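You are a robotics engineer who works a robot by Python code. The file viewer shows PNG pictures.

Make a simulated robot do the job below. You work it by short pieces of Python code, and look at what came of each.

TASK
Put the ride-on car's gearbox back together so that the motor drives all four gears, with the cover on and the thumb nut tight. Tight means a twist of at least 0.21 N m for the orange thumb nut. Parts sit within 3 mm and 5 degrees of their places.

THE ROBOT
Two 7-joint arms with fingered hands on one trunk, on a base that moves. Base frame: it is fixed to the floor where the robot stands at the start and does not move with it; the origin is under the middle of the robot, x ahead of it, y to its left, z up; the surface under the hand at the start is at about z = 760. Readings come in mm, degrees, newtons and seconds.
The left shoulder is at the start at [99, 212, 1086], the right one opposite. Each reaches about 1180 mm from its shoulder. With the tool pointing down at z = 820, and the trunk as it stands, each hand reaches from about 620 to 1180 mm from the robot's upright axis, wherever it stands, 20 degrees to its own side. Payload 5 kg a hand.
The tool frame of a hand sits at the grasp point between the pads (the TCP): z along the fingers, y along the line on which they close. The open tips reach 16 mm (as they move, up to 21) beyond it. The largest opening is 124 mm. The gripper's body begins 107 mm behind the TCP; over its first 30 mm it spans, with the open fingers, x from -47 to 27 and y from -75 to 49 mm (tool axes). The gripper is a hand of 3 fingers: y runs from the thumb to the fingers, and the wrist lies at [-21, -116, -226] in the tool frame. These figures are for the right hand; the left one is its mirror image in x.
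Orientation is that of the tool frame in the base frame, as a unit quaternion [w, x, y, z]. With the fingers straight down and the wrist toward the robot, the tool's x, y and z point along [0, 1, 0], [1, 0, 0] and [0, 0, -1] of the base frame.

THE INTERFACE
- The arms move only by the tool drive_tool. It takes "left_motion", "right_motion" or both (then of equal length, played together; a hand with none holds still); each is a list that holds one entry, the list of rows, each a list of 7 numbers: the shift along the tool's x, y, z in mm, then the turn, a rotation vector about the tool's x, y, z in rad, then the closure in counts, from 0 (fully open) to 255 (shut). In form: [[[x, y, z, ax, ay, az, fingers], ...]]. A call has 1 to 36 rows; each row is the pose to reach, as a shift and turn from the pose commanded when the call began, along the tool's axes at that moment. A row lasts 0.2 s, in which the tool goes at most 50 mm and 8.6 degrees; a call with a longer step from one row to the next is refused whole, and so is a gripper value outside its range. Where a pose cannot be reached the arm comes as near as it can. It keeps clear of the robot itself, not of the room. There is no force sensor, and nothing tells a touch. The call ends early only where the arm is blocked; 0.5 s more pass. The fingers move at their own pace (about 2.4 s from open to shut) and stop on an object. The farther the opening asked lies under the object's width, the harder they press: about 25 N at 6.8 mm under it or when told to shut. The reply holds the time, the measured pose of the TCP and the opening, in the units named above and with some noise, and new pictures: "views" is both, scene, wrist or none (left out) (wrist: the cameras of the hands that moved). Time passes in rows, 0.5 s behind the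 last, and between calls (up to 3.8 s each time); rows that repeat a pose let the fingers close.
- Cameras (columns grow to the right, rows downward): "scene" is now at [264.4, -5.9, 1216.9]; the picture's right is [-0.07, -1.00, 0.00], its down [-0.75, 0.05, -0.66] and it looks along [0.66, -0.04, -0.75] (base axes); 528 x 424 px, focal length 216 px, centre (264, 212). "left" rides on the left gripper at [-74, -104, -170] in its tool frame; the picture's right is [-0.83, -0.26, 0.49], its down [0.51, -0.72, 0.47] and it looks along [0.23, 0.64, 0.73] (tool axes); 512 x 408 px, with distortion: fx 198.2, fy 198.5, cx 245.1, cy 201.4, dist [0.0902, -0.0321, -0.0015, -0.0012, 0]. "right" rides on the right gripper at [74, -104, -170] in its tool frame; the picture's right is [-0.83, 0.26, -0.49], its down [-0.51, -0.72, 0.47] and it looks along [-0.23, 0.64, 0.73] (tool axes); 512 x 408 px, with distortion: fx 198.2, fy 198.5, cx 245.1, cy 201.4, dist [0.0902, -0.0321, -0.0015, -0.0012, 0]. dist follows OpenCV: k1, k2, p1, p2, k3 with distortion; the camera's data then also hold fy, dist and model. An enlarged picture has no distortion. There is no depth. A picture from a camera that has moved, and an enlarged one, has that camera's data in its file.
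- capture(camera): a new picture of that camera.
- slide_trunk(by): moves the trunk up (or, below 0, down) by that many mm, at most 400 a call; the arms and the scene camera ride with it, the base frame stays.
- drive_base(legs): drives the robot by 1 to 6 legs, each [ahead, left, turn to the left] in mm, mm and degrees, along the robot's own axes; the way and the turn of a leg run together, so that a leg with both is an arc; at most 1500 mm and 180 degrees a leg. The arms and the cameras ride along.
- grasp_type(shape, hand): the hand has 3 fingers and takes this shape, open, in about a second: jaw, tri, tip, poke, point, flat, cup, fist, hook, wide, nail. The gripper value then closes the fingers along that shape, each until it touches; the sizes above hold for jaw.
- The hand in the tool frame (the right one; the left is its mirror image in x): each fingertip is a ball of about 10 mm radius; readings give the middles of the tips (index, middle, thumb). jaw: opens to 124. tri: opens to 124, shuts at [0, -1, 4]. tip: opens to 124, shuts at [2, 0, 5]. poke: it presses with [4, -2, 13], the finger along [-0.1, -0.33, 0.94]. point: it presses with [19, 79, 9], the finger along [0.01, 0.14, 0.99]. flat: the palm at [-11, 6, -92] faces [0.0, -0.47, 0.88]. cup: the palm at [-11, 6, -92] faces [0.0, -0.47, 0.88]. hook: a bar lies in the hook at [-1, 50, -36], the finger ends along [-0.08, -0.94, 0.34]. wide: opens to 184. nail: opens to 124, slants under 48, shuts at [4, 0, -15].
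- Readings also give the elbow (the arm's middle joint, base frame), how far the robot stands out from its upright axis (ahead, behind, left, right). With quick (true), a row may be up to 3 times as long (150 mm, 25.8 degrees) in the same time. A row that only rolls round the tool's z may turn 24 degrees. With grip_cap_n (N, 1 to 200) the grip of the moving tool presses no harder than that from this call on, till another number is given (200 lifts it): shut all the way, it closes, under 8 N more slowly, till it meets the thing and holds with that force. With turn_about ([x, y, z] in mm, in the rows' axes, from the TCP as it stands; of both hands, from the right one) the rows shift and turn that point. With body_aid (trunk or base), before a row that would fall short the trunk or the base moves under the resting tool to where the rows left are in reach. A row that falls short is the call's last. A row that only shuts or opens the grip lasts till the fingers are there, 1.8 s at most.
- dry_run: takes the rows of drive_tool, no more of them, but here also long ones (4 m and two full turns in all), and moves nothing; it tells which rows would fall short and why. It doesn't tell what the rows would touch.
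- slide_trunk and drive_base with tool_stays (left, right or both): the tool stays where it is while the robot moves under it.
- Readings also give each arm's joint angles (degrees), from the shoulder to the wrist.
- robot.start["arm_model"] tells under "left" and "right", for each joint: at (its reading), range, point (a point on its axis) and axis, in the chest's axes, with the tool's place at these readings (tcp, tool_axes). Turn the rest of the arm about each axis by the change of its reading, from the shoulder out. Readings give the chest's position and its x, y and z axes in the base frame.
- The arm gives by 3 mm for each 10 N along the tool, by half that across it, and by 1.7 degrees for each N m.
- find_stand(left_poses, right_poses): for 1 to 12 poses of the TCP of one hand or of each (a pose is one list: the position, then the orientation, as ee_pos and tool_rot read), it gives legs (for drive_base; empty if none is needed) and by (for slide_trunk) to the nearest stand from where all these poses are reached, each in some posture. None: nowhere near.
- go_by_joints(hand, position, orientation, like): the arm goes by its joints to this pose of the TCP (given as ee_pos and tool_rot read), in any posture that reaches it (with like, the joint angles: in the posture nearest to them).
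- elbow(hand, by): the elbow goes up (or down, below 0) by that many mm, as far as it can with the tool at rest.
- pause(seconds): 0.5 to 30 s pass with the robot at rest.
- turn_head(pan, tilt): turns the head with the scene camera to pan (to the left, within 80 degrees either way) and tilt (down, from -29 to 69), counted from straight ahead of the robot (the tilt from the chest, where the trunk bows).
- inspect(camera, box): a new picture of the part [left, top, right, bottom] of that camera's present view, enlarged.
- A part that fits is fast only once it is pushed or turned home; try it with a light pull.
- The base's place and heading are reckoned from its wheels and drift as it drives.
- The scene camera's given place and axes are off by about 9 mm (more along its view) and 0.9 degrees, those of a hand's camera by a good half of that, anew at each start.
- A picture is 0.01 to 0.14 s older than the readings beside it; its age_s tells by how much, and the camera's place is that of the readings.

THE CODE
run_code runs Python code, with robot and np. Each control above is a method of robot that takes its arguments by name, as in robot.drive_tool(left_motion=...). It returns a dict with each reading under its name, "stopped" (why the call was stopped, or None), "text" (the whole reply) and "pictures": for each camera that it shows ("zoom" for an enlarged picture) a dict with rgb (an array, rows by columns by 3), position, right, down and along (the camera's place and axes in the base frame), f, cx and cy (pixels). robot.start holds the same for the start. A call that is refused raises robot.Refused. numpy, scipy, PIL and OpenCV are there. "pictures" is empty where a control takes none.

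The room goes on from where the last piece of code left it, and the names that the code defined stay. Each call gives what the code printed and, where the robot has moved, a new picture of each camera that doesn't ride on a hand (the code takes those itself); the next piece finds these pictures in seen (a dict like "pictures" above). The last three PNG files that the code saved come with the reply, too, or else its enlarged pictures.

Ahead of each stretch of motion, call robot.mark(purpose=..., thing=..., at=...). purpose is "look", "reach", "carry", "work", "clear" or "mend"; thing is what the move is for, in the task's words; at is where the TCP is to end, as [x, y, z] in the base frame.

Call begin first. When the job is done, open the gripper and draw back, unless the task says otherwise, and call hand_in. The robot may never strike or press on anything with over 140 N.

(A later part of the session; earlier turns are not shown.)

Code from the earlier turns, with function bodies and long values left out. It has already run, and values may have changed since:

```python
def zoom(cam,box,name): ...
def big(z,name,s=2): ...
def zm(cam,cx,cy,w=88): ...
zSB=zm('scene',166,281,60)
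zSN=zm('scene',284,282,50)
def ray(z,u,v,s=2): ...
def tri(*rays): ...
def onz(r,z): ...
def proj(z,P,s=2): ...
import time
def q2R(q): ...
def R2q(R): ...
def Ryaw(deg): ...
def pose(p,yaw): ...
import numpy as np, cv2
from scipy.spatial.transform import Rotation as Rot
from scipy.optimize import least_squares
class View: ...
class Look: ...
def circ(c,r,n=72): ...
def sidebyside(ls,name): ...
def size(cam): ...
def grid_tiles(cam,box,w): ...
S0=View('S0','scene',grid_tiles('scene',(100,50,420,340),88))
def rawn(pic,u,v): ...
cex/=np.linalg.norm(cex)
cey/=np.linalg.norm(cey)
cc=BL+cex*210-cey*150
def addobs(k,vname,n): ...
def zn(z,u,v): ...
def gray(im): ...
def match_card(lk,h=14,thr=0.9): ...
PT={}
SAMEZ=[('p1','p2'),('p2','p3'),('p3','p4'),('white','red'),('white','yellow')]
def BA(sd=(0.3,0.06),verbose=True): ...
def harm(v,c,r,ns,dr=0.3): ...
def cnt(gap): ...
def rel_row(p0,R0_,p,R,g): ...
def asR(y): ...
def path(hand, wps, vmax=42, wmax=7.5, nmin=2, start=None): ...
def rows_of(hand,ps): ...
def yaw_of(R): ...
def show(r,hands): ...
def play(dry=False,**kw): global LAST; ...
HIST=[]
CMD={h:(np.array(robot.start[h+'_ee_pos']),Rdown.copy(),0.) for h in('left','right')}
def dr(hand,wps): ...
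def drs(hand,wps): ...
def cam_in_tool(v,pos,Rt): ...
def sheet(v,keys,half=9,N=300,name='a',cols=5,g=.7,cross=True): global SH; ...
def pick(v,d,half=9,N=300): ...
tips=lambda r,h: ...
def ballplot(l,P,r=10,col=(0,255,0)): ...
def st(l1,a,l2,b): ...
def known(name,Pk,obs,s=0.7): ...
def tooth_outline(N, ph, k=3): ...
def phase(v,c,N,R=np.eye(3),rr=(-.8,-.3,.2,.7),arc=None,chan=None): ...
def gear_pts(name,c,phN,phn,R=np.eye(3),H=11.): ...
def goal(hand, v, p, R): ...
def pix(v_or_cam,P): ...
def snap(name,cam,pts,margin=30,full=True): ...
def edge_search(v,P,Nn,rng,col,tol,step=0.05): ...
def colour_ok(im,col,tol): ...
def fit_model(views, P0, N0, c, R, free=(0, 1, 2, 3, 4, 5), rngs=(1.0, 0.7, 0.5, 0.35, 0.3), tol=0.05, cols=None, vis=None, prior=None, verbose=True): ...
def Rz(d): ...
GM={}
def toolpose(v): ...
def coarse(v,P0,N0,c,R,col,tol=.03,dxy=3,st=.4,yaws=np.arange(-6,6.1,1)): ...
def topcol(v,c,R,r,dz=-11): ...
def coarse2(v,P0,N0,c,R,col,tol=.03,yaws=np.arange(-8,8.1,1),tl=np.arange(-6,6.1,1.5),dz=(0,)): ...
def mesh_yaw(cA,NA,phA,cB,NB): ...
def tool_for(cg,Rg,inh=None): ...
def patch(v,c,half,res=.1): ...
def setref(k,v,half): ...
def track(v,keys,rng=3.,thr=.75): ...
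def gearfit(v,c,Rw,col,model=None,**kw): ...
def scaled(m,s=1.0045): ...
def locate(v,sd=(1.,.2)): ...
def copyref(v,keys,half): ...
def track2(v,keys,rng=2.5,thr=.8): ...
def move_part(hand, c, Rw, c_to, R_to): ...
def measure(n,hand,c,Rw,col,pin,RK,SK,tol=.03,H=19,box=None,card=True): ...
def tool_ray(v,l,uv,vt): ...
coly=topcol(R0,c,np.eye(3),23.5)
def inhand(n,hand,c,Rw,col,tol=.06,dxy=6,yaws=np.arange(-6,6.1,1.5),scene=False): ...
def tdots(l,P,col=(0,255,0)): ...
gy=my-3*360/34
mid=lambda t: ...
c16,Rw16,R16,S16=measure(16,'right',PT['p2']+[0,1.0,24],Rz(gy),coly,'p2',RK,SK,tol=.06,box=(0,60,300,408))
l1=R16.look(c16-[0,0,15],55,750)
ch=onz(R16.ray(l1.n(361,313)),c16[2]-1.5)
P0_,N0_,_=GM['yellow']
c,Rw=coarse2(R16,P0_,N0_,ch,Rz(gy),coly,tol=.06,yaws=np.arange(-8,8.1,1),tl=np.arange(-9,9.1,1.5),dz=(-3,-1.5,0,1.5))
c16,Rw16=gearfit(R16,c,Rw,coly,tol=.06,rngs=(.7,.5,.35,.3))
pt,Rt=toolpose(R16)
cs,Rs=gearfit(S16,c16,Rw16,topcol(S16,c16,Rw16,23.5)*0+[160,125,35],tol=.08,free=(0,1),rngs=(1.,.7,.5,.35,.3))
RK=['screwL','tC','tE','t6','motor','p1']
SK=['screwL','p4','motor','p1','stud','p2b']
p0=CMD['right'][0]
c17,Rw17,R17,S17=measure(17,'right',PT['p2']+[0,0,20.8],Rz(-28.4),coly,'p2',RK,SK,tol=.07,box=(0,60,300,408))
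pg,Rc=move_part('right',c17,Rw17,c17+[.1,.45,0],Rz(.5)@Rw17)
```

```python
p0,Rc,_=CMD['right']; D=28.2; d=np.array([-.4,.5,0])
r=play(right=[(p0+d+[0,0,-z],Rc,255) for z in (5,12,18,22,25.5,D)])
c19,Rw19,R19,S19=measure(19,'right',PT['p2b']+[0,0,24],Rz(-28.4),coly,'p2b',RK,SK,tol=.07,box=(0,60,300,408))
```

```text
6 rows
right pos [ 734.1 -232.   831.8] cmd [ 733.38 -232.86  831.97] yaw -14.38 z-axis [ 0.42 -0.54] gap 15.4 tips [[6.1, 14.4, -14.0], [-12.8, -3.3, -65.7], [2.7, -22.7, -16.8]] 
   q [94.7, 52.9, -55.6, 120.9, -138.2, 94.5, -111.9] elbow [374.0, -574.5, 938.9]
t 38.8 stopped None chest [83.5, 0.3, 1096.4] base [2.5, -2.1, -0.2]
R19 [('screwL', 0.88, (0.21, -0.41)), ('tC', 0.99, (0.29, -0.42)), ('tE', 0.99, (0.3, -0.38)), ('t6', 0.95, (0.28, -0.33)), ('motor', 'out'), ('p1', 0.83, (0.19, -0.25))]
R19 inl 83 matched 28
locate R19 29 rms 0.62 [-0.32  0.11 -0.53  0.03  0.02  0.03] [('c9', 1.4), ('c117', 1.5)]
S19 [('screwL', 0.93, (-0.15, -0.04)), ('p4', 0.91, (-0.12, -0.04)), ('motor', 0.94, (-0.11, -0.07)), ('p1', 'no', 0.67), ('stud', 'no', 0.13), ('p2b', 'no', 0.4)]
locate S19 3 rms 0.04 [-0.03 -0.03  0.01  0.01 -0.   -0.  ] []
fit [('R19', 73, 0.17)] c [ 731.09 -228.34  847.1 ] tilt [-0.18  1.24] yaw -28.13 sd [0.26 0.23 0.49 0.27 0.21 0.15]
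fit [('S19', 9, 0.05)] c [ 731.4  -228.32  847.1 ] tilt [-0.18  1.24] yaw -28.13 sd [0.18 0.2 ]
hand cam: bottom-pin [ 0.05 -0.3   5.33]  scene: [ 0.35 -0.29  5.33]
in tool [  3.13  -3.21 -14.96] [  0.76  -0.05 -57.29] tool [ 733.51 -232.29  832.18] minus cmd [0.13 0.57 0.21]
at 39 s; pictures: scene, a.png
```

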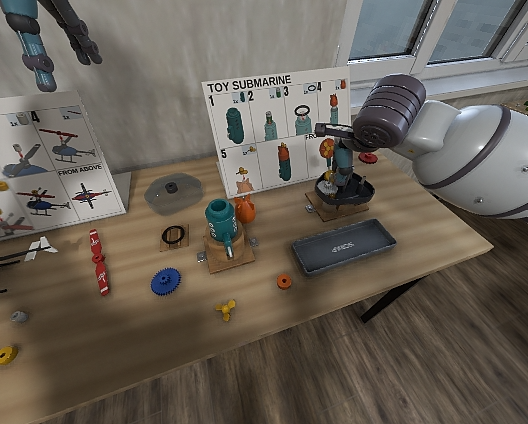

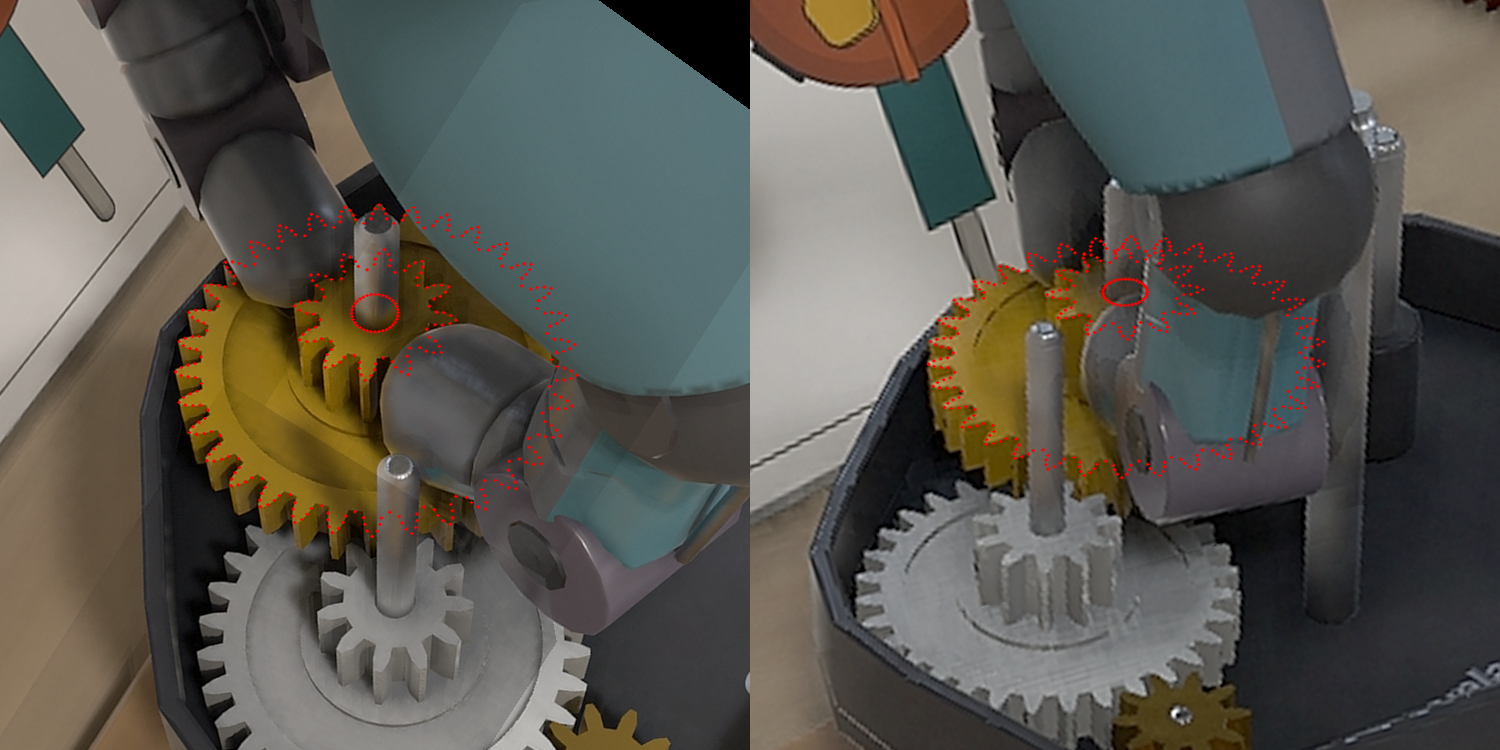

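```python
p0,Rc,g=CMD['right']; sh=Rc@np.array([.7,-1.5,0])
robot.mark(purpose='clear',thing='yellow gear',at=[float(x) for x in p0+sh+[0,0,76]])
ps=[(p0,Rc,200),(p0+sh+[0,0,4],Rc,198),(p0+sh+[0,0,16],Rc,194),(p0+sh+[0,0,38],Rc,192),(p0+sh+[0,0,62],Rc,188),(p0+sh+[0,0,76],Rc,186)]
r=play(right=ps)
c20,Rw20,R20,S20=measure(20,'right',PT['p2b']+[0,0,19],Rz(-28.3),coly,'p2b',RK,SK,tol=.07,box=(0,60,300,408))
```

```text
6 rows
right pos [ 732.5 -231.5  907.4] cmd [ 732.1  -231.82  907.96] yaw -14.38 z-axis [ 0.42 -0.54] gap 34.1 tips [[4.4, 26.5, -13.8], [-12.6, -3.6, -57.1], [1.4, -28.4, -15.9]] 
   q [100.9, 51.9, -52.7, 120.9, -132.4, 100.3, -113.6] elbow [396.6, -570.9, 969.8]
t 41.4 stopped None chest [83.5, 0.5, 1096.4] base [2.5, -2.1, -0.2]
R20 [('screwL', 0.97, (-1.04, -0.24)), ('tC', 0.99, (-1.0, -0.12)), ('tE', 0.96, (-0.99, -0.08)), ('t6', 0.99, (-0.97, -0.02)), ('motor', 'out'), ('p1', 0.84, (-0.95, -0.17))]
R20 inl 121 matched 48
locate R20 50 rms 0.49 [-0.15 -0.79 -0.06  0.05  0.06  0.03] [('c114', 1.3)]
S20 [('screwL', 0.9, (-0.02, -0.05)), ('p4', 0.97, (-0.04, -0.04)), ('motor', 0.98, (-0.05, -0.01)), ('p1', 'no', 0.32), ('stud', 0.88, (0.03, -0.18)), ('p2b', 'no', -0.02)]
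locate S20 4 rms 0.13 [-0.03 -0.01  0.04 -0.   -0.   -0.  ] []
fit [('R20', 203, 0.17)] c [ 730.61 -228.51  842.05] tilt [-0.06 -0.08] yaw -28.12 sd [0.08 0.09 0.24 0.14 0.13 0.05]
fit [('S20', 12, 0.04)] c [ 730.9  -228.02  842.05] tilt [-0.06 -0.08] yaw -28.12 sd [0.2  0.14]
hand cam: bottom-pin [-0.48 -0.04  0.28]  scene: [-0.19  0.44  0.28]
in tool [ 2.73 -3.02 65.59] [ -0.48   0.41 -57.29] tool [ 732.48 -231.34  907.68] minus cmd [ 0.38  0.48 -0.28]
at 41 s; pictures: scene, a.png
```

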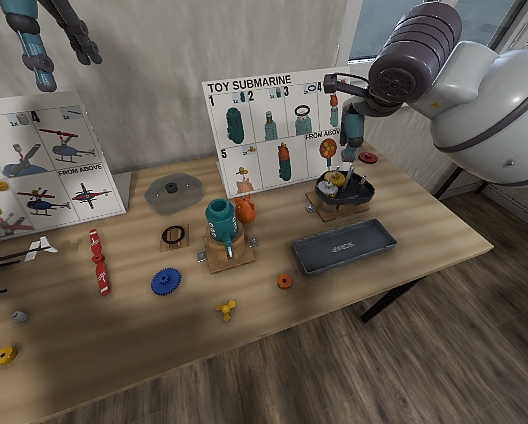

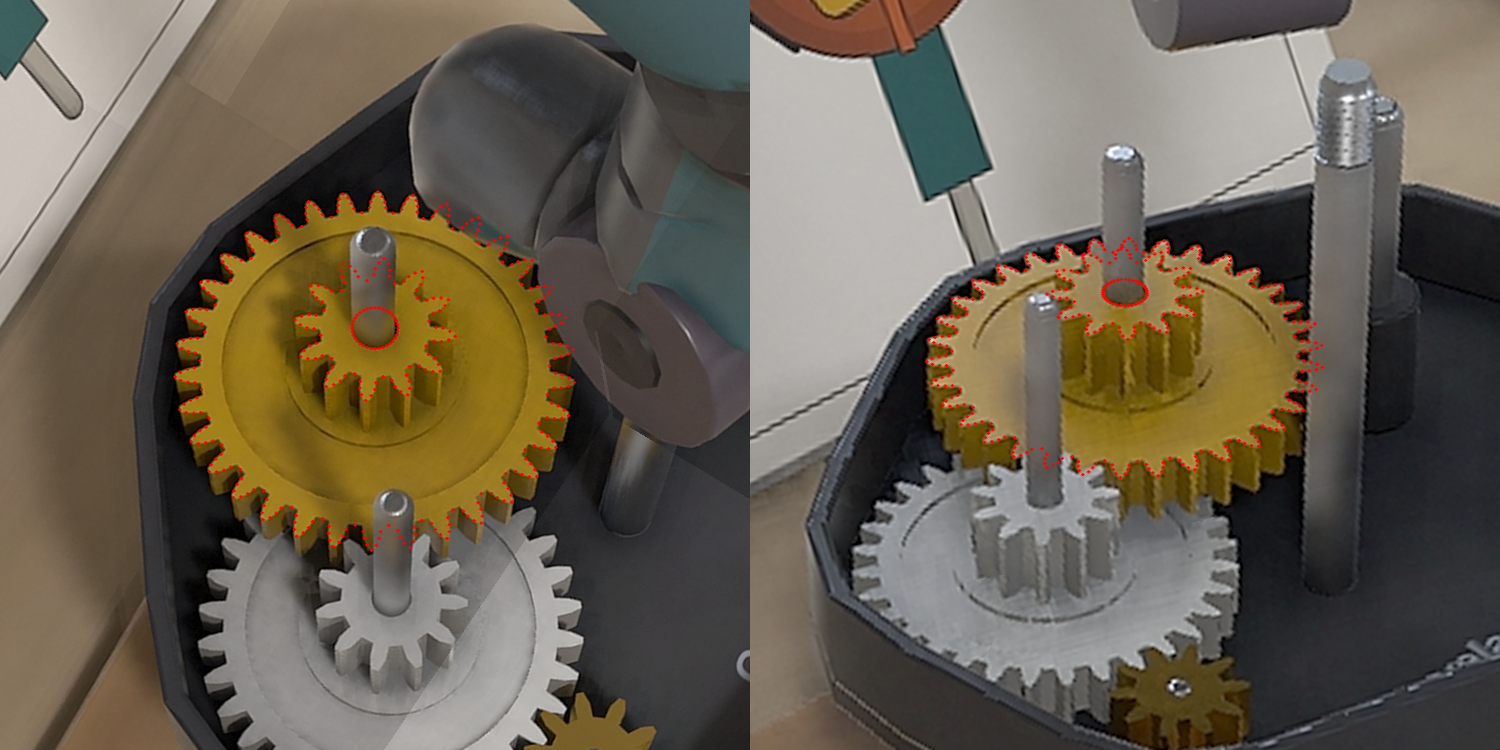

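```python
YE=(c20,Rw20)
Sb=snap('Sb','scene',[[489,196,779]],25)
cb=onz(S0.ray(zn(zSB,490,374)),779.0); print(cb)
phN=phase(Sb,cb-[0,0,11],36,chan=(0,0,1),arc=(60,300)); phn=phase(Sb,cb,12,chan=(0,0,1)); print(phN,phn)
GM['blue']=scaled(gear_pts('blue',(0,0,0),0,phn[0]-phN[0])); CUR='blue'
colb=topcol(Sb,cb,np.eye(3),25); print(colb)
cb,Rb=gearfit(Sb,cb,Rz(phN[0]),colb,tol=.07,free=(0,1,5))
Sb.top(cb,42,900).gain(.6).dots(cb+GM['blue'][0]@Rb.T,(255,0,0)).save('a')
for y in (-61,0):
    print(y,drs('left',[((560,230,950),-50),((489,196,800),-60),((489,196,762),-60),((489,196,850),-60),((560,80,950),(y-60)/2),((722,-264,930),y),((722,-264,836),y)]))
print(drs('right',[((800,-470,930),-25),((905,-415,800),-25),((905,-415,762),-25),((850,-400,900),-25),((690,-285,900),-35),((690,-285,845),-35)]))
```

```text
[491.87 193.94 779.  ]
(3.0421088954752427, 16.934867620989383) (-7.200456558404352, 14.1712296442684)
[ 36.  61. 117.]
fit [('Sb', 229, 0.1)] c [491.8  193.89 779.  ] tilt [0. 0.] yaw 3.06 sd [0.02 0.02 0.05]
-61 left hand would fall short: row 6, 7 (row 6: the arm would meet the other arm; short by 78.0 mm and 0.0 degrees; the last pose is in reach with the trunk moved by 100.0 mm; with body_aid the robot looks for a place from which the rows are in reach)
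0 left hand would fall short: row 6, 7 (row 6: the arm would meet the other arm; short by 112.0 mm and 9.0 degrees; the last pose is in reach with the trunk moved by 100.0 mm; with body_aid the robot looks for a place from which the rows are in reach)
every row is in reach
at 41 s; pictures: scene, a.png
```

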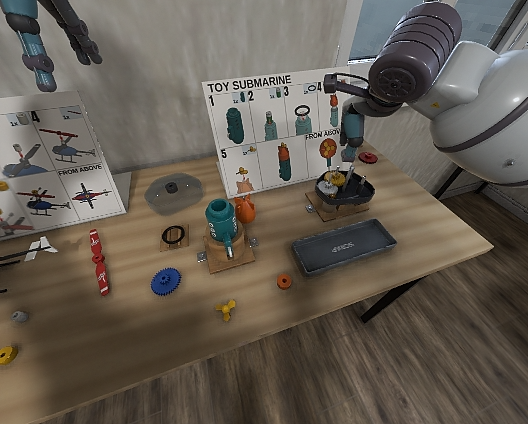

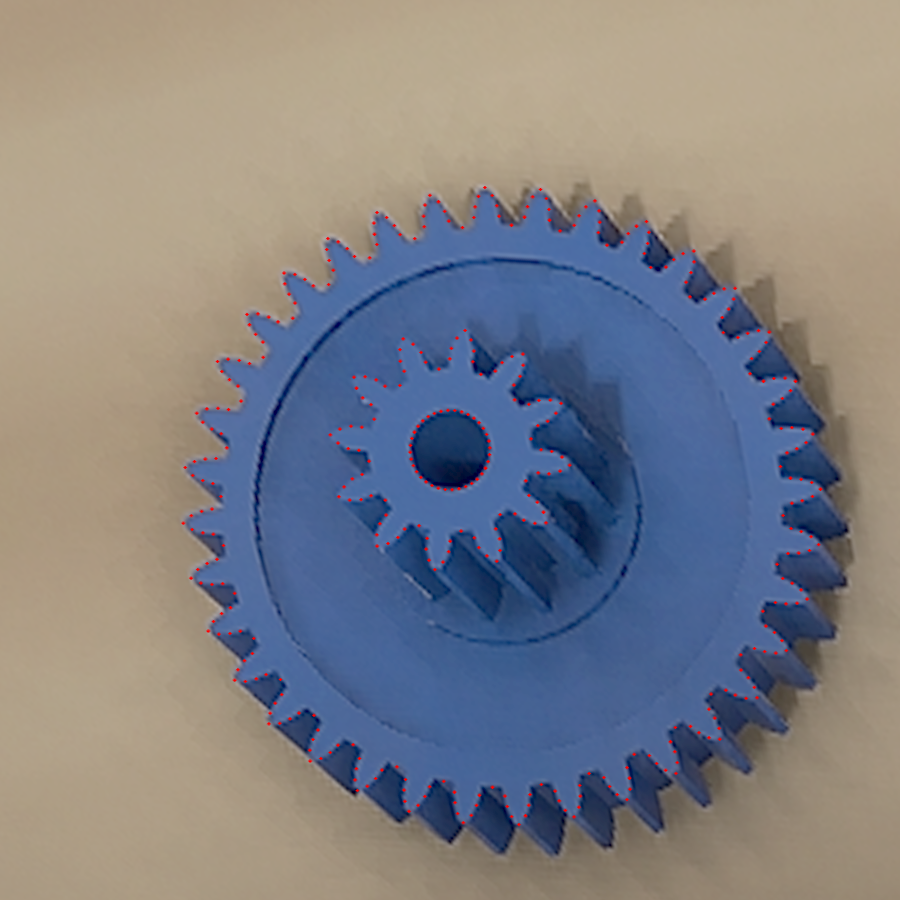

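```python
robot.mark(purpose='look',thing='table beside the blue gear',at=[730,295,1098])
r=robot.turn_head(pan=22,tilt=48.5); LAST=r
big(r['pictures']['scene'],'a'); print(r['text'][-400:])
```

```text
.1], [1.4, -28.4, -15.9]]
right_joint angles: [100.8, 51.9, -52.8, 120.9, -132.4, 100.3, -113.6]
right_elbow: [396.6, -570.9, 969.8]
trunk travel left (down, up): [-275.0, 288.0]
robot x, y, heading: [2.5, -2.1, -0.2]
stands out: [826.0, 297.0, 629.0, 662.0]
chest position: [83.5, 0.5, 1096.4]
chest axes: [[0.8072, 0.0, -0.5903], [0.0, 1.0, 0.0], [0.5903, 0.0, 0.8072]]
head pan, tilt: [22.0, 48.5]
at 43 s; pictures: scene, a.png
```

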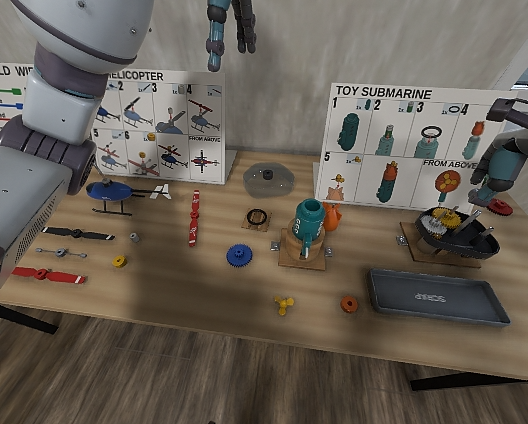

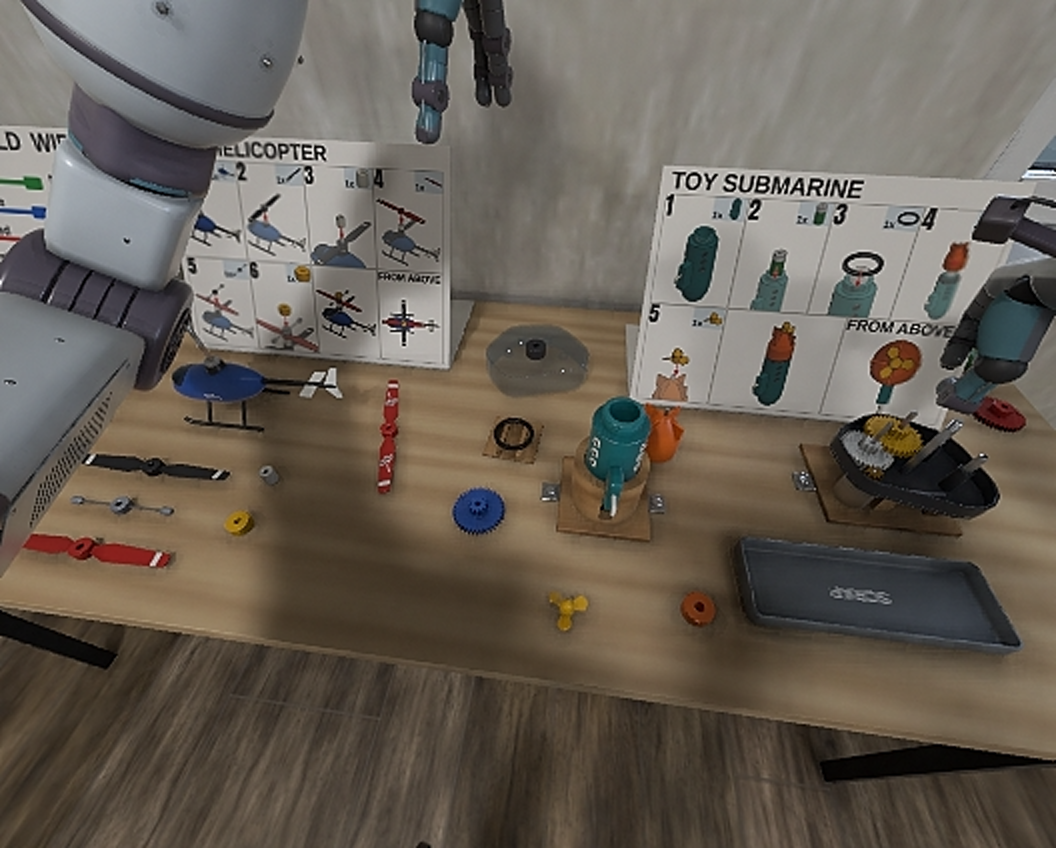

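```python
S21=View('S21','scene',grid_tiles('scene',(70,80,528,330),88))
match_card(Look(S21,cc,230,920,cex,cey)); track2(S21,['screwL','p4','motor','stud','t6','red'],4); locate(S21,(1.5,.3))
sp=r['pictures']['scene']
print('skid',onz(S21.ray(rawn(sp,92,210)),762),onz(S21.ray(rawn(sp,131,214)),762))
for z in (830,850,870): print(z,onz(S21.ray(rawn(sp,107,182)),z))
big(zm('scene',110,180,100),'a')
AM=robot.start['arm_model']
def fk(hand,q,chest=None):
    m=AM[hand]; R=np.eye(3); t=np.zeros(3); pts=[]
    for i in range(7):
        a=np.array(m['axis'][i]); p=np.array(m['point'][i]); pts.append(R@p+t)
        Ri=Rot.from_rotvec(a*np.radians(q[i]-m['at'][i])).as_matrix()
        t=R@(p-Ri@p)+t; R=R@Ri
    C=np.array(LAST['chest axes']).T; c0=np.array(LAST['chest position'])
    return c0+C@(R@np.array(m['tcp'])+t),C@R@np.array(m['tool_axes']).T,[c0+C@p for p in pts]
def swivel(S,E,W):
    a=(W-S)/np.linalg.norm(W-S); dn=np.array([0,0,-1.]); dn=dn-a*(a@dn); dn/=np.linalg.norm(dn); e=E-S; e-=a*(a@e)
    return np.degrees(np.arctan2(np.cross(dn,e)@a,dn@e))
for cm,rr in HIST[::2]:
    p,R_,pts=fk('right',rr['right_joint angles']); print(np.round(p-rr['right_ee_pos'],1),np.round(p),'swivel %.0f'%swivel(pts[1],pts[3],pts[5]),np.round(pts[3]))
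def ik_track(hand,q,ps):
    out=[]; lo,hi=np.array(AM[hand]['range']).T
    for p,R_,_ in ps:
        q0=np.clip(np.array(q,float),lo+.5,hi-.5)
        def f(x):
            a,b,_=fk(hand,x); return np.concatenate([a-p,Rot.from_matrix(b@R_.T).as_rotvec()*300,(x-q0)*.02])
        q=least_squares(f,q0,bounds=(lo,hi)).x; a,b,pts=fk(hand,q); out.append((q,pts))
        print(np.round(p),'err %.1f'%np.linalg.norm(a-p),'elbow',np.round(pts[3]),'wrist',np.round(pts[5]),'sw %.0f'%swivel(pts[1],pts[3],pts[5]),np.round(q))
    return out
psL=path('left',[((570,235,990),-52,120),((497,200,860),-77,186),((492,197,790),-78,188)])
o=ik_track('left',LAST['left_joint angles'],psL)
```

```text
S21 inl 253 matched 56
S21 [('screwL', 0.87, (0.0, -0.25)), ('p4', 0.9, (-0.04, -0.4)), ('motor', 0.9, (-0.07, -0.33)), ('stud', 0.82, (0.2, -0.64)), ('t6', 0.94, (-0.03, -0.38)), ('red', 0.86, (0.07, -0.58))]
locate S21 61 rms 0.21 [-0.15 -0.07  0.08 -0.   -0.02 -0.01] []
skid [466.1 638.2 762. ] [495.66 526.92 762.  ]
830 [525.09 598.05 830.  ]
850 [511.82 569.06 850.  ]
870 [498.55 540.08 870.  ]
[ 0.4 -0.3 -2.5] [ 784. -403.  898.] swivel -70 [ 325. -623.  987.]
[ 1.9  1.3 -1.7] [ 699. -405.  797.] swivel -81 [ 236. -662.  991.]
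[ 0.8  1.  -3.1] [ 697. -405.  819.] swivel -81 [ 237. -663. 1000.]
[ 0.6  0.9 -1.8] [ 697. -403.  761.] swivel -84 [ 222. -666.  993.]
[ 0.6  0.6 -0.9] [ 714. -206.  876.] swivel -70 [ 351. -602.  963.]
[ 1.4  0.2 -1.1] [ 712. -203.  862.] swivel -71 [ 350. -601.  958.]
[ 0.2  0.3 -0.8] [ 710. -205.  877.] swivel -70 [ 352. -601.  963.]
[ 1.  -0.4 -1.1] [652. -92. 761.] swivel -69 [ 388. -539.  886.]
[ 0.8 -0.1 -1.4] [ 734. -234.  870.] swivel -69 [ 385. -574.  954.]
[ 0.5  0.7 -1.1] [ 735. -231.  831.] swivel -70 [ 376. -575.  939.]
[ 720.  292. 1097.] err 0.0 elbow [436. 536. 975.] wrist [ 606.  320. 1322.] sw 43 [ 103.   44.  -23.  113.   59. -115.   35.]
[ 701.  285. 1092.] err 0.0 elbow [427. 542. 967.] wrist [ 590.  325. 1317.] sw 42 [ 101.   45.  -21.  115.   63. -114.   32.]
[ 678.  277. 1082.] err 0.0 elbow [417. 548. 955.] wrist [ 574.  331. 1307.] sw 42 [  98.   46.  -19.  118.   67. -112.   28.]
[ 657.  270. 1069.] err 0.0 elbow [405. 553. 940.] wrist [ 559.  335. 1294.] sw 41 [  95.   47.  -16.  121.   72. -111.   24.]
[ 635.  262. 1053.] err 0.0 elbow [392. 557. 925.] wrist [ 546.  339. 1278.] sw 41 [  92.   47.  -14.  123.   76. -109.   20.]
[ 615.  253. 1035.] err 0.0 elbow [379. 560. 908.] wrist [ 535.  341. 1260.] sw 41 [  88.   48.  -12.  125.   79. -107.   16.]
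[ 594.  245. 1015.] err 0.0 elbow [366. 561. 891.] wrist [ 526.  341. 1241.] sw 41 [  84.   48.  -10.  128.   82. -106.   11.]
[574. 237. 995.] err 0.0 elbow [352. 562. 874.] wrist [ 517.  340. 1220.] sw 41 [  80.   48.   -8.  130.   85. -105.    7.]
[553. 228. 971.] err 0.0 elbow [337. 560. 855.] wrist [ 510.  337. 1196.] sw 41 [  76.   47.   -7.  132.   88. -104.    1.]
[530. 217. 940.] err 0.0 elbow [317. 557. 832.] wrist [ 502.  331. 1165.] sw 41 [  71.   47.   -5.  134.   90. -103.   -5.]
[510. 207. 904.] err 0.0 elbow [294. 554. 809.] wrist [ 496.  324. 1129.] sw 42 [  65.   46.   -5.  136.   91. -101.  -12.]
[498. 201. 867.] err 0.0 elbow [268. 551. 789.] wrist [ 492.  318. 1092.] sw 43 [  60.   45.   -5.  137.   89. -100.  -18.]
[494. 198. 830.] err 0.0 elbow [240. 549. 773.] wrist [ 490.  316. 1055.] sw 45 [ 54.  45.  -5. 137.  86. -98. -22.]
[492. 197. 802.] err 0.0 elbow [220. 547. 763.] wrist [ 489.  315. 1028.] sw 45 [ 51.  45.  -6. 137.  83. -96. -24.]
[492. 197. 790.] err 0.0 elbow [212. 546. 759.] wrist [ 489.  315. 1015.] sw 46 [ 49.  45.  -6. 137.  82. -95. -26.]
at 43 s; pictures: a.png
```

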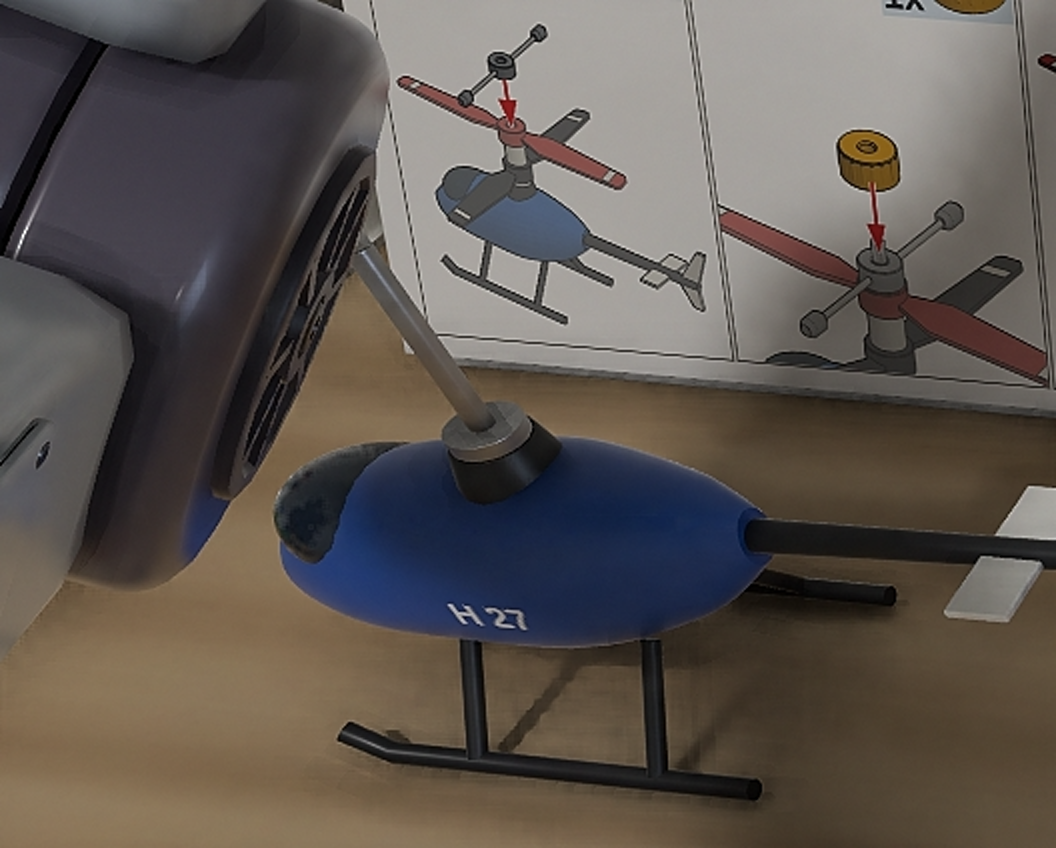

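```python
robot.mark(purpose='reach',thing='blue gear',at=[492,197,763])
r=robot.grasp_type(shape='nail',hand='left'); LAST=r; show(r,['left'])
psL=path('left',[((560,230,975),-56,186)])
psR=path('right',[((775,-330,935),-20,186),((840,-480,900),-25,186)],vmax=30)
print(len(psL),len(psR))
play(dry=True,left=psL,right=psR)
r=play(left=psL,right=psR,grip_cap_n=6)
p,R_,pts=fk('left',r['left_joint angles']); print('swivel',swivel(pts[1],pts[3],pts[5]))
```

```text
left pos [ 730.3  294.9 1098.5] cmd [ 730.4  294.9 1098.4] yaw 0.00 z-axis [0. 0.] gap 116.4 tips [[0.1, 71.4, 3.4], [14.1, -3.7, -50.2], [-0.2, -72.2, 1.4]] 
   q [103.4, 43.9, -24.4, 111.6, 56.3, -115.2, 36.0] elbow [440.0, 534.3, 976.9]
t 43.6 stopped None chest [83.5, 0.5, 1096.4] base [2.5, -2.1, -0.2]
10 12
12 rows: every row is in reach
left fingertips at the last pose, as now bent (base frame): [[599.0, 172.0, 971.0], [568.0, 241.0, 1027.0], [519.0, 290.0, 972.0]]
right fingertips at the last pose, as now bent (base frame): [[866.0, -488.0, 914.0], [831.0, -491.0, 957.0], [816.0, -467.0, 916.0]]
12 rows
left pos [560.8 229.9 972.9] cmd [560. 230. 975.] yaw -55.81 z-axis [-0.14  0.08] gap 33.6 tips [[-3.6, 26.0, -14.4], [13.4, -3.7, -57.3], [-2.8, -28.3, -16.1]] 
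   q [82.0, 61.5, -19.8, 131.0, 92.3, -88.0, 2.1] elbow [293.8, 626.9, 945.4]
right pos [ 841.  -480.2  899.9] cmd [ 840. -480.  900.] yaw -24.91 z-axis [0.07 0.32] gap 34.1 tips [[4.4, 26.5, -13.8], [-12.6, -3.6, -57.1], [1.4, -28.4, -15.9]] 
   q [99.1, 61.0, -48.2, 95.4, -130.2, 84.4, -130.8] elbow [334.3, -617.8, 993.7]
t 46.6 stopped None chest [82.6, 0.2, 1098.1] base [2.5, -2.1, -0.2]
swivel 57.74248298082878
at 47 s; pictures: scene
```

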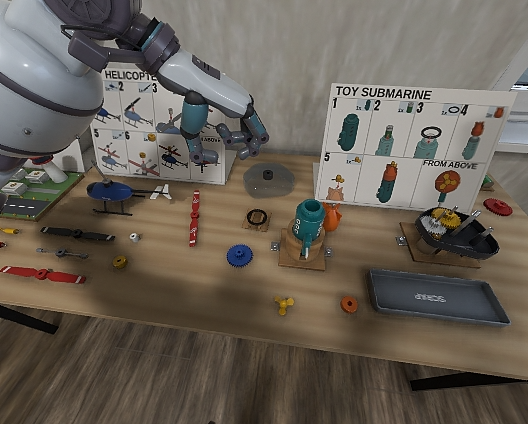

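```python
psL=path('left',[((497,200,860),-77,188),((492,197,763),-78,188)])
o=ik_track('left',LAST['left_joint angles'],psL)
L22=View('L22','left',grid_tiles('left',(180,0,512,408),86),read=LAST)
big(robot.capture(camera='left')['pictures']['left'],'a')
match_card(Look(L22,cc,230,920,cex,cey))
L22.top((560,100,779),160,1000).gain(.7).dots([cb],(0,255,0),2).save('b')
```

```text
[548. 225. 962.] err 0.0 elbow [287. 628. 939.] wrist [ 509.  336. 1187.] sw 58 [ 80.  62. -19. 132.  94. -87.  -1.]
[529. 215. 937.] err 0.0 elbow [275. 629. 928.] wrist [ 502.  330. 1162.] sw 60 [ 76.  62. -19. 134.  96. -85.  -7.]
[510. 206. 905.] err 0.0 elbow [260. 630. 916.] wrist [ 497.  323. 1130.] sw 61 [ 71.  62. -19. 136.  96. -83. -13.]
[499. 201. 872.] err 0.0 elbow [245. 631. 905.] wrist [ 493.  319. 1098.] sw 63 [ 67.  63. -19. 137.  95. -81. -18.]
[495. 199. 838.] err 0.0 elbow [229. 633. 896.] wrist [ 491.  317. 1063.] sw 65 [ 62.  63. -20. 137.  92. -79. -21.]
[493. 198. 801.] err 0.0 elbow [214. 633. 887.] wrist [ 489.  315. 1027.] sw 66 [ 58.  63. -21. 137.  89. -76. -23.]
[492. 197. 775.] err 0.0 elbow [204. 632. 880.] wrist [ 489.  315. 1000.] sw 67 [ 55.  63. -22. 136.  87. -74. -25.]
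[492. 197. 763.] err 0.0 elbow [200. 632. 877.] wrist [489. 315. 988.] sw 68 [ 54.  63. -22. 136.  86. -73. -26.]
L22 inl 122 matched 52
at 47 s; pictures: a.png, b.png
```

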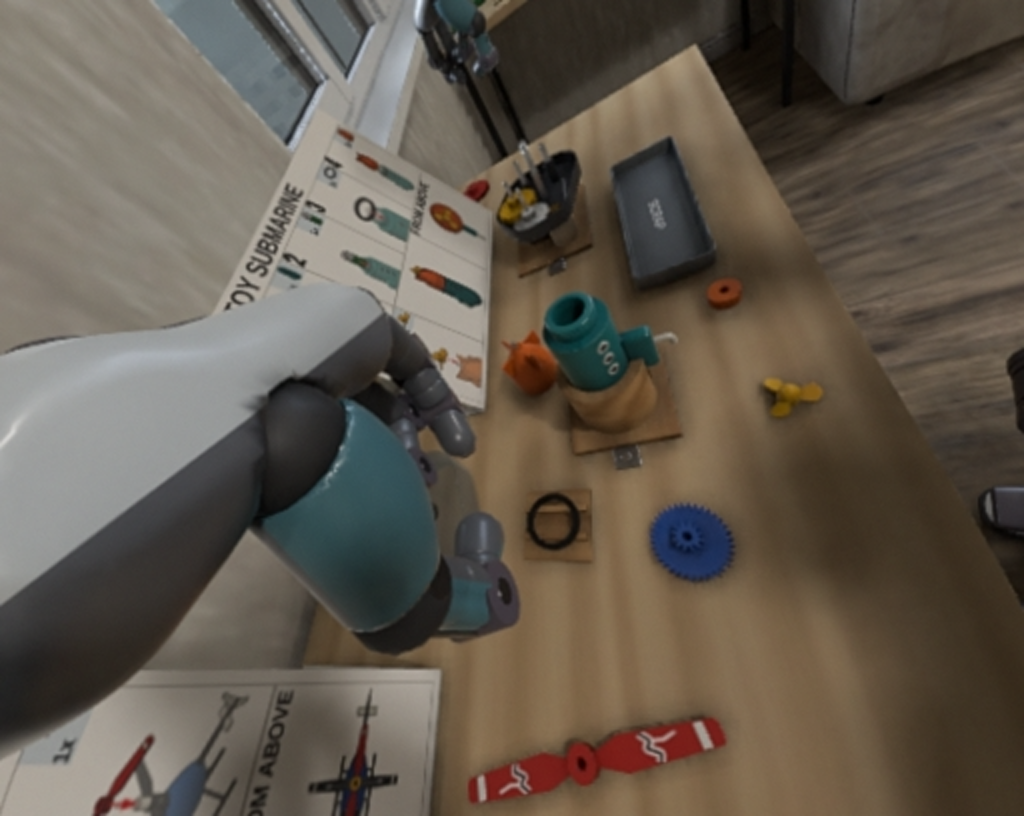

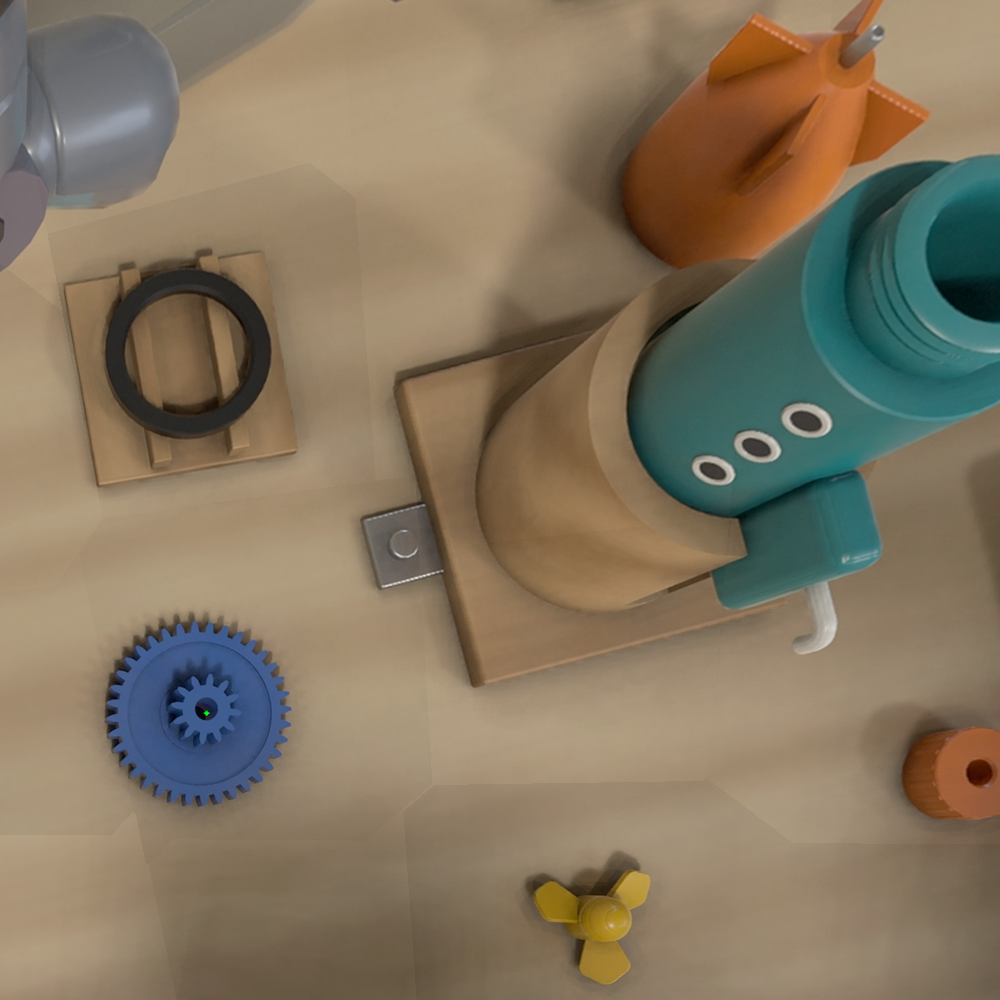

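```python
colb=topcol(L22,cb,np.eye(3),25)
c1,Rb1=gearfit(L22,cb+[1,0,0],Rb,colb,tol=.07,free=(0,1,5),rngs=(1.5,1,.7,.5,.35,.3))
c2,_=gearfit(S21,cb,Rb,topcol(S21,cb,np.eye(3),25),tol=.07,free=(0,1,5))
c3,_=gearfit(S0,cb,Rb,topcol(S0,cb,np.eye(3),25),tol=.07,free=(0,1,5))
for v,c in((L22,c1),(S21,c2),(S0,c3)): addobs('blue',v.name,v.norm(c))
PT['blue']=cb.copy(); SAMEZ.append(('yellow','blue'))
l=L22.top((560,100,779),160,1000); PT['nut'],e=tri(L22.ray(l.n(981,771)),S0.ray(zn(zSN,536,396))); print(PT['nut'],e)
addobs('nut','L22',l.n(981,771)); addobs('nut','S0',zn(zSN,536,396))
t=time.time(); BA(sd=(0.7,0.1)); print(time.time()-t)
print('sub top',tri(L22.ray(rawn(robot.capture(camera='left')['pictures']['left'],284,156)),S21.ray(rawn(sp,311.5,205))))
```

```text
fit [('L22', 204, 0.14)] c [493.12 193.94 779.  ] tilt [0. 0.] yaw 3.01 sd [0.02 0.02 0.04]
fit [('S21', 172, 0.08)] c [491.64 193.97 779.  ] tilt [0. 0.] yaw 3.06 sd [0.03 0.03 0.06]
fit [('S0', 213, 0.09)] c [491.83 193.98 779.  ] tilt [0. 0.] yaw 3.06 sd [0.02 0.02 0.05]
[473.19 -59.17 772.52] [0.72, 0.72]
scene [ -5.81 -10.06  14.59  -0.1    0.13  -0.13] +- [0.72 0.75 0.72 0.07 0.07 0.06]
right [ 6.65 -1.97 -8.19 -0.01 -0.2  -0.25] +- [0.46 0.45 0.56 0.06 0.06 0.06]
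left [ 2.97 -2.3   4.02  0.3  -0.22  0.1 ] +- [0.68 0.69 0.8  0.09 0.09 0.08]
L0 76 rms 0.16 d [-0.36 -0.17  0.55  0.01  0.02 -0.02] []
L22 54 rms 0.18 d [ 0.52  0.05 -0.43  0.01 -0.03  0.03] []
R0 132 rms 0.2 d [ 0.38  0.07 -0.45 -0.11 -0.02  0.01] []
R1 27 rms 0.32 d [ 0.27  0.09  0.26  0.06 -0.09 -0.05] []
R10 31 rms 0.28 d [-0.89  0.45  0.16 -0.09 -0.06  0.04] []
R11 37 rms 0.36 d [-0.08  1.08  0.54 -0.02  0.06  0.01] []
R12 23 rms 0.27 d [-0.38  0.24 -0.26  0.03  0.02 -0.04] []
R13 32 rms 0.3 d [ 0.32 -0.2   0.65  0.01 -0.03  0.04] []
R16 50 rms 0.25 d [ 0.15  0.34  0.13 -0.01 -0.01 -0.03] []
R17 43 rms 0.2 d [ 0.68  0.08 -0.25 -0.04 -0.01  0.02] []
R18 37 rms 0.4 d [ 0.02 -0.74  0.09 -0.01  0.01  0.02] []
R19 33 rms 0.38 d [-0.08 -0.03 -0.71  0.02  0.   -0.01] []
R20 53 rms 0.33 d [ 0.17 -0.97 -0.16  0.05  0.03 -0.  ] []
R2b 14 rms 0.24 d [-0.71 -0.41 -0.49  0.07 -0.03 -0.04] []
R9 43 rms 0.38 d [ 0.53 -0.11  0.22  0.04  0.11  0.01] []
S0 61 rms 0.21 d [-0.02 -0.06 -0.03 -0.   -0.   -0.01] []
S1 17 rms 0.56 d [-0.13  0.    0.17  0.01  0.01  0.01] []
S10 6 rms 0.07 d [-0.04  0.02 -0.03 -0.   -0.   -0.01] []
S11 6 rms 0.09 d [-0.03  0.02 -0.04 -0.   -0.   -0.  ] []
S12 4 rms 0.07 d [-0.    0.01 -0.01  0.    0.   -0.01] []
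S13 4 rms 0.1 d [-0.    0.01 -0.02 -0.    0.   -0.  ] []
S16 3 rms 0.07 d [ 0.01 -0.    0.03  0.   -0.    0.01] []
S17 4 rms 0.16 d [0.04 0.   0.14 0.   0.   0.01] []
S18 3 rms 0.06 d [-0.01 -0.01 -0.01  0.   -0.    0.  ] []
S19 3 rms 0.08 d [ 0.01 -0.03  0.06  0.01 -0.    0.01] []
S1L 2 rms 0.54 d [ 0.02  0.07 -0.05 -0.01 -0.01 -0.01] []
S20 4 rms 0.1 d [ 0.01 -0.03  0.01  0.    0.    0.  ] []
S21 63 rms 0.13 d [-0.01 -0.08 -0.08  0.   -0.01 -0.  ] []
S2b 1 rms 0.03 d [ 0.07  0.01 -0.04 -0.    0.02  0.  ] []
S9 9 rms 0.25 d [-0.02 -0.13 -0.02 -0.02  0.   -0.01] []
p1 [ 704.89 -202.7   866.62] [0.43 0.38 0.66]
p2 [ 730.89 -228.1   866.64] [0.48 0.41 0.66]
p3 [ 724.77 -266.57  866.77] [0.43 0.4  0.65]
p4 [ 687.69 -282.43  866.71] [0.42 0.4  0.62]
stud [ 692.06 -241.77  899.33] [0.45 0.4  0.64]
motor [ 671.09 -206.19  821.99] [0.43 0.38 0.65]
p1b [ 704.72 -202.73  813.28] [0.46 0.39 0.7 ]
studb [ 692.03 -241.48  812.97] [0.49 0.43 0.79]
p2b [ 731.   -228.26  823.04] [0.49 0.41 0.7 ]
p4b [ 687.74 -282.66  843.31] [0.45 0.43 0.69]
screwL [ 680.8  -159.8   766.88] [0.45 0.38 0.68]
white [ 787.   -405.99  779.32] [0.54 0.53 0.71]
red [ 906.97 -414.6   779.26] [0.67 0.59 0.73]
yellow [648.51 -88.99 779.43] [0.45 0.38 0.69]
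cover [739.94 219.91 818.48] [0.62 0.44 0.84]
Ridx [ 812.62 -413.87  895.12] [0.48 0.48 0.55]
Rthumb [ 751.38 -388.91  896.74] [0.46 0.47 0.63]
Lmid [ 800.73  311.58 1092.97] [0.49 0.46 0.48]
Lidx [ 800.52  286.96 1094.49] [0.48 0.43 0.47]
white2 [ 695.71 -403.67  779.33] [0.54 0.64 0.81]
tC [ 663.79 -239.    812.74] [0.43 0.4  0.68]
tE [ 667.59 -254.71  812.63] [0.44 0.41 0.68]
t6 [ 673.69 -274.55  812.63] [0.44 0.42 0.67]
blue [491.97 194.01 779.28] [0.56 0.5  0.75]
nut [472.57 -58.92 773.41] [0.52 0.53 0.89]
15.486990451812744
sub top (array([563.52,  65.53, 916.77]), [0.39, 0.39])
at 47 s; pictures: none, as the robot has not moved
```

```python
cb=PT['blue'].copy()
Rg=Ryaw(-78.5); tg=cb-Rg@np.array([-3.5,-1,0]); tg[2]=786
pg,Rc=goal('left',L22,tg,Rg); print(tg,pg); pg=(pg+tg)/2
ps=path('left',[(pg+[6,4,65],Rc,190),(pg,Rc,190)],vmax=36)
r=play(left=ps)
L23=snap('L23','left',[cb],55); S23=snap('S23','scene',[cb],30)
pt,Rt=toolpose(L23); print('actual',pt,yaw_of(Rt),np.degrees(Rt[:2,2]))
P0_,N0_,_=GM['blue']
c,Rw=coarse(L23,P0_,N0_,cb,Rb,colb,tol=.07,dxy=3,yaws=[0])
c,Rw=gearfit(L23,c,Rw,colb,tol=.07,free=(0,1,5))
c_,_=gearfit(L23,c,Rw,colb,tol=.07,rngs=(.5,.35,.3))
print('gear in tool',Rt.T@(c-pt),Rt.T@(c_-pt))
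tp=pt+np.array(LAST['left_fingertips'])@Rt.T
sidebyside([ballplot(L23.look(c,50,750),tp).gain(.7).dots(c+P0_@Rw.T,(255,0,0)),ballplot(S23.look(c,50,750),tp).gain(.7)],'a')
```

```text
[495.6  193.73 786.  ] [494.45 193.41 786.73]
8 rows
left pos [493.8 194.9 785.4] cmd [495.02 193.57 786.37] yaw -78.64 z-axis [0. 0.] gap 33.0 tips [[-3.6, 26.0, -14.4], [12.8, -4.1, -56.4], [-2.4, -27.2, -16.2]] 
   q [56.8, 62.5, -22.3, 136.0, 87.5, -74.9, -24.8] elbow [214.0, 629.6, 880.6]
t 48.7 stopped None chest [82.7, 0.1, 1098.1] base [2.5, -2.1, -0.2]
actual [493.51 194.68 786.72] -78.55956129295879 [-0.19  0.25]
fit [('L23', 184, 0.23)] c [492.06 194.31 779.28] tilt [0. 0.] yaw 3.02 sd [0.02 0.02 0.03]
fit [('L23', 220, 0.17)] c [491.93 194.4  779.55] tilt [-0.03 -0.26] yaw 3.08 sd [0.08 0.08 0.17 0.08 0.09 0.04]
gear in tool [-1.47  0.11  7.44] [-1.58 -0.01  7.17]
at 49 s; pictures: scene, a.png
```

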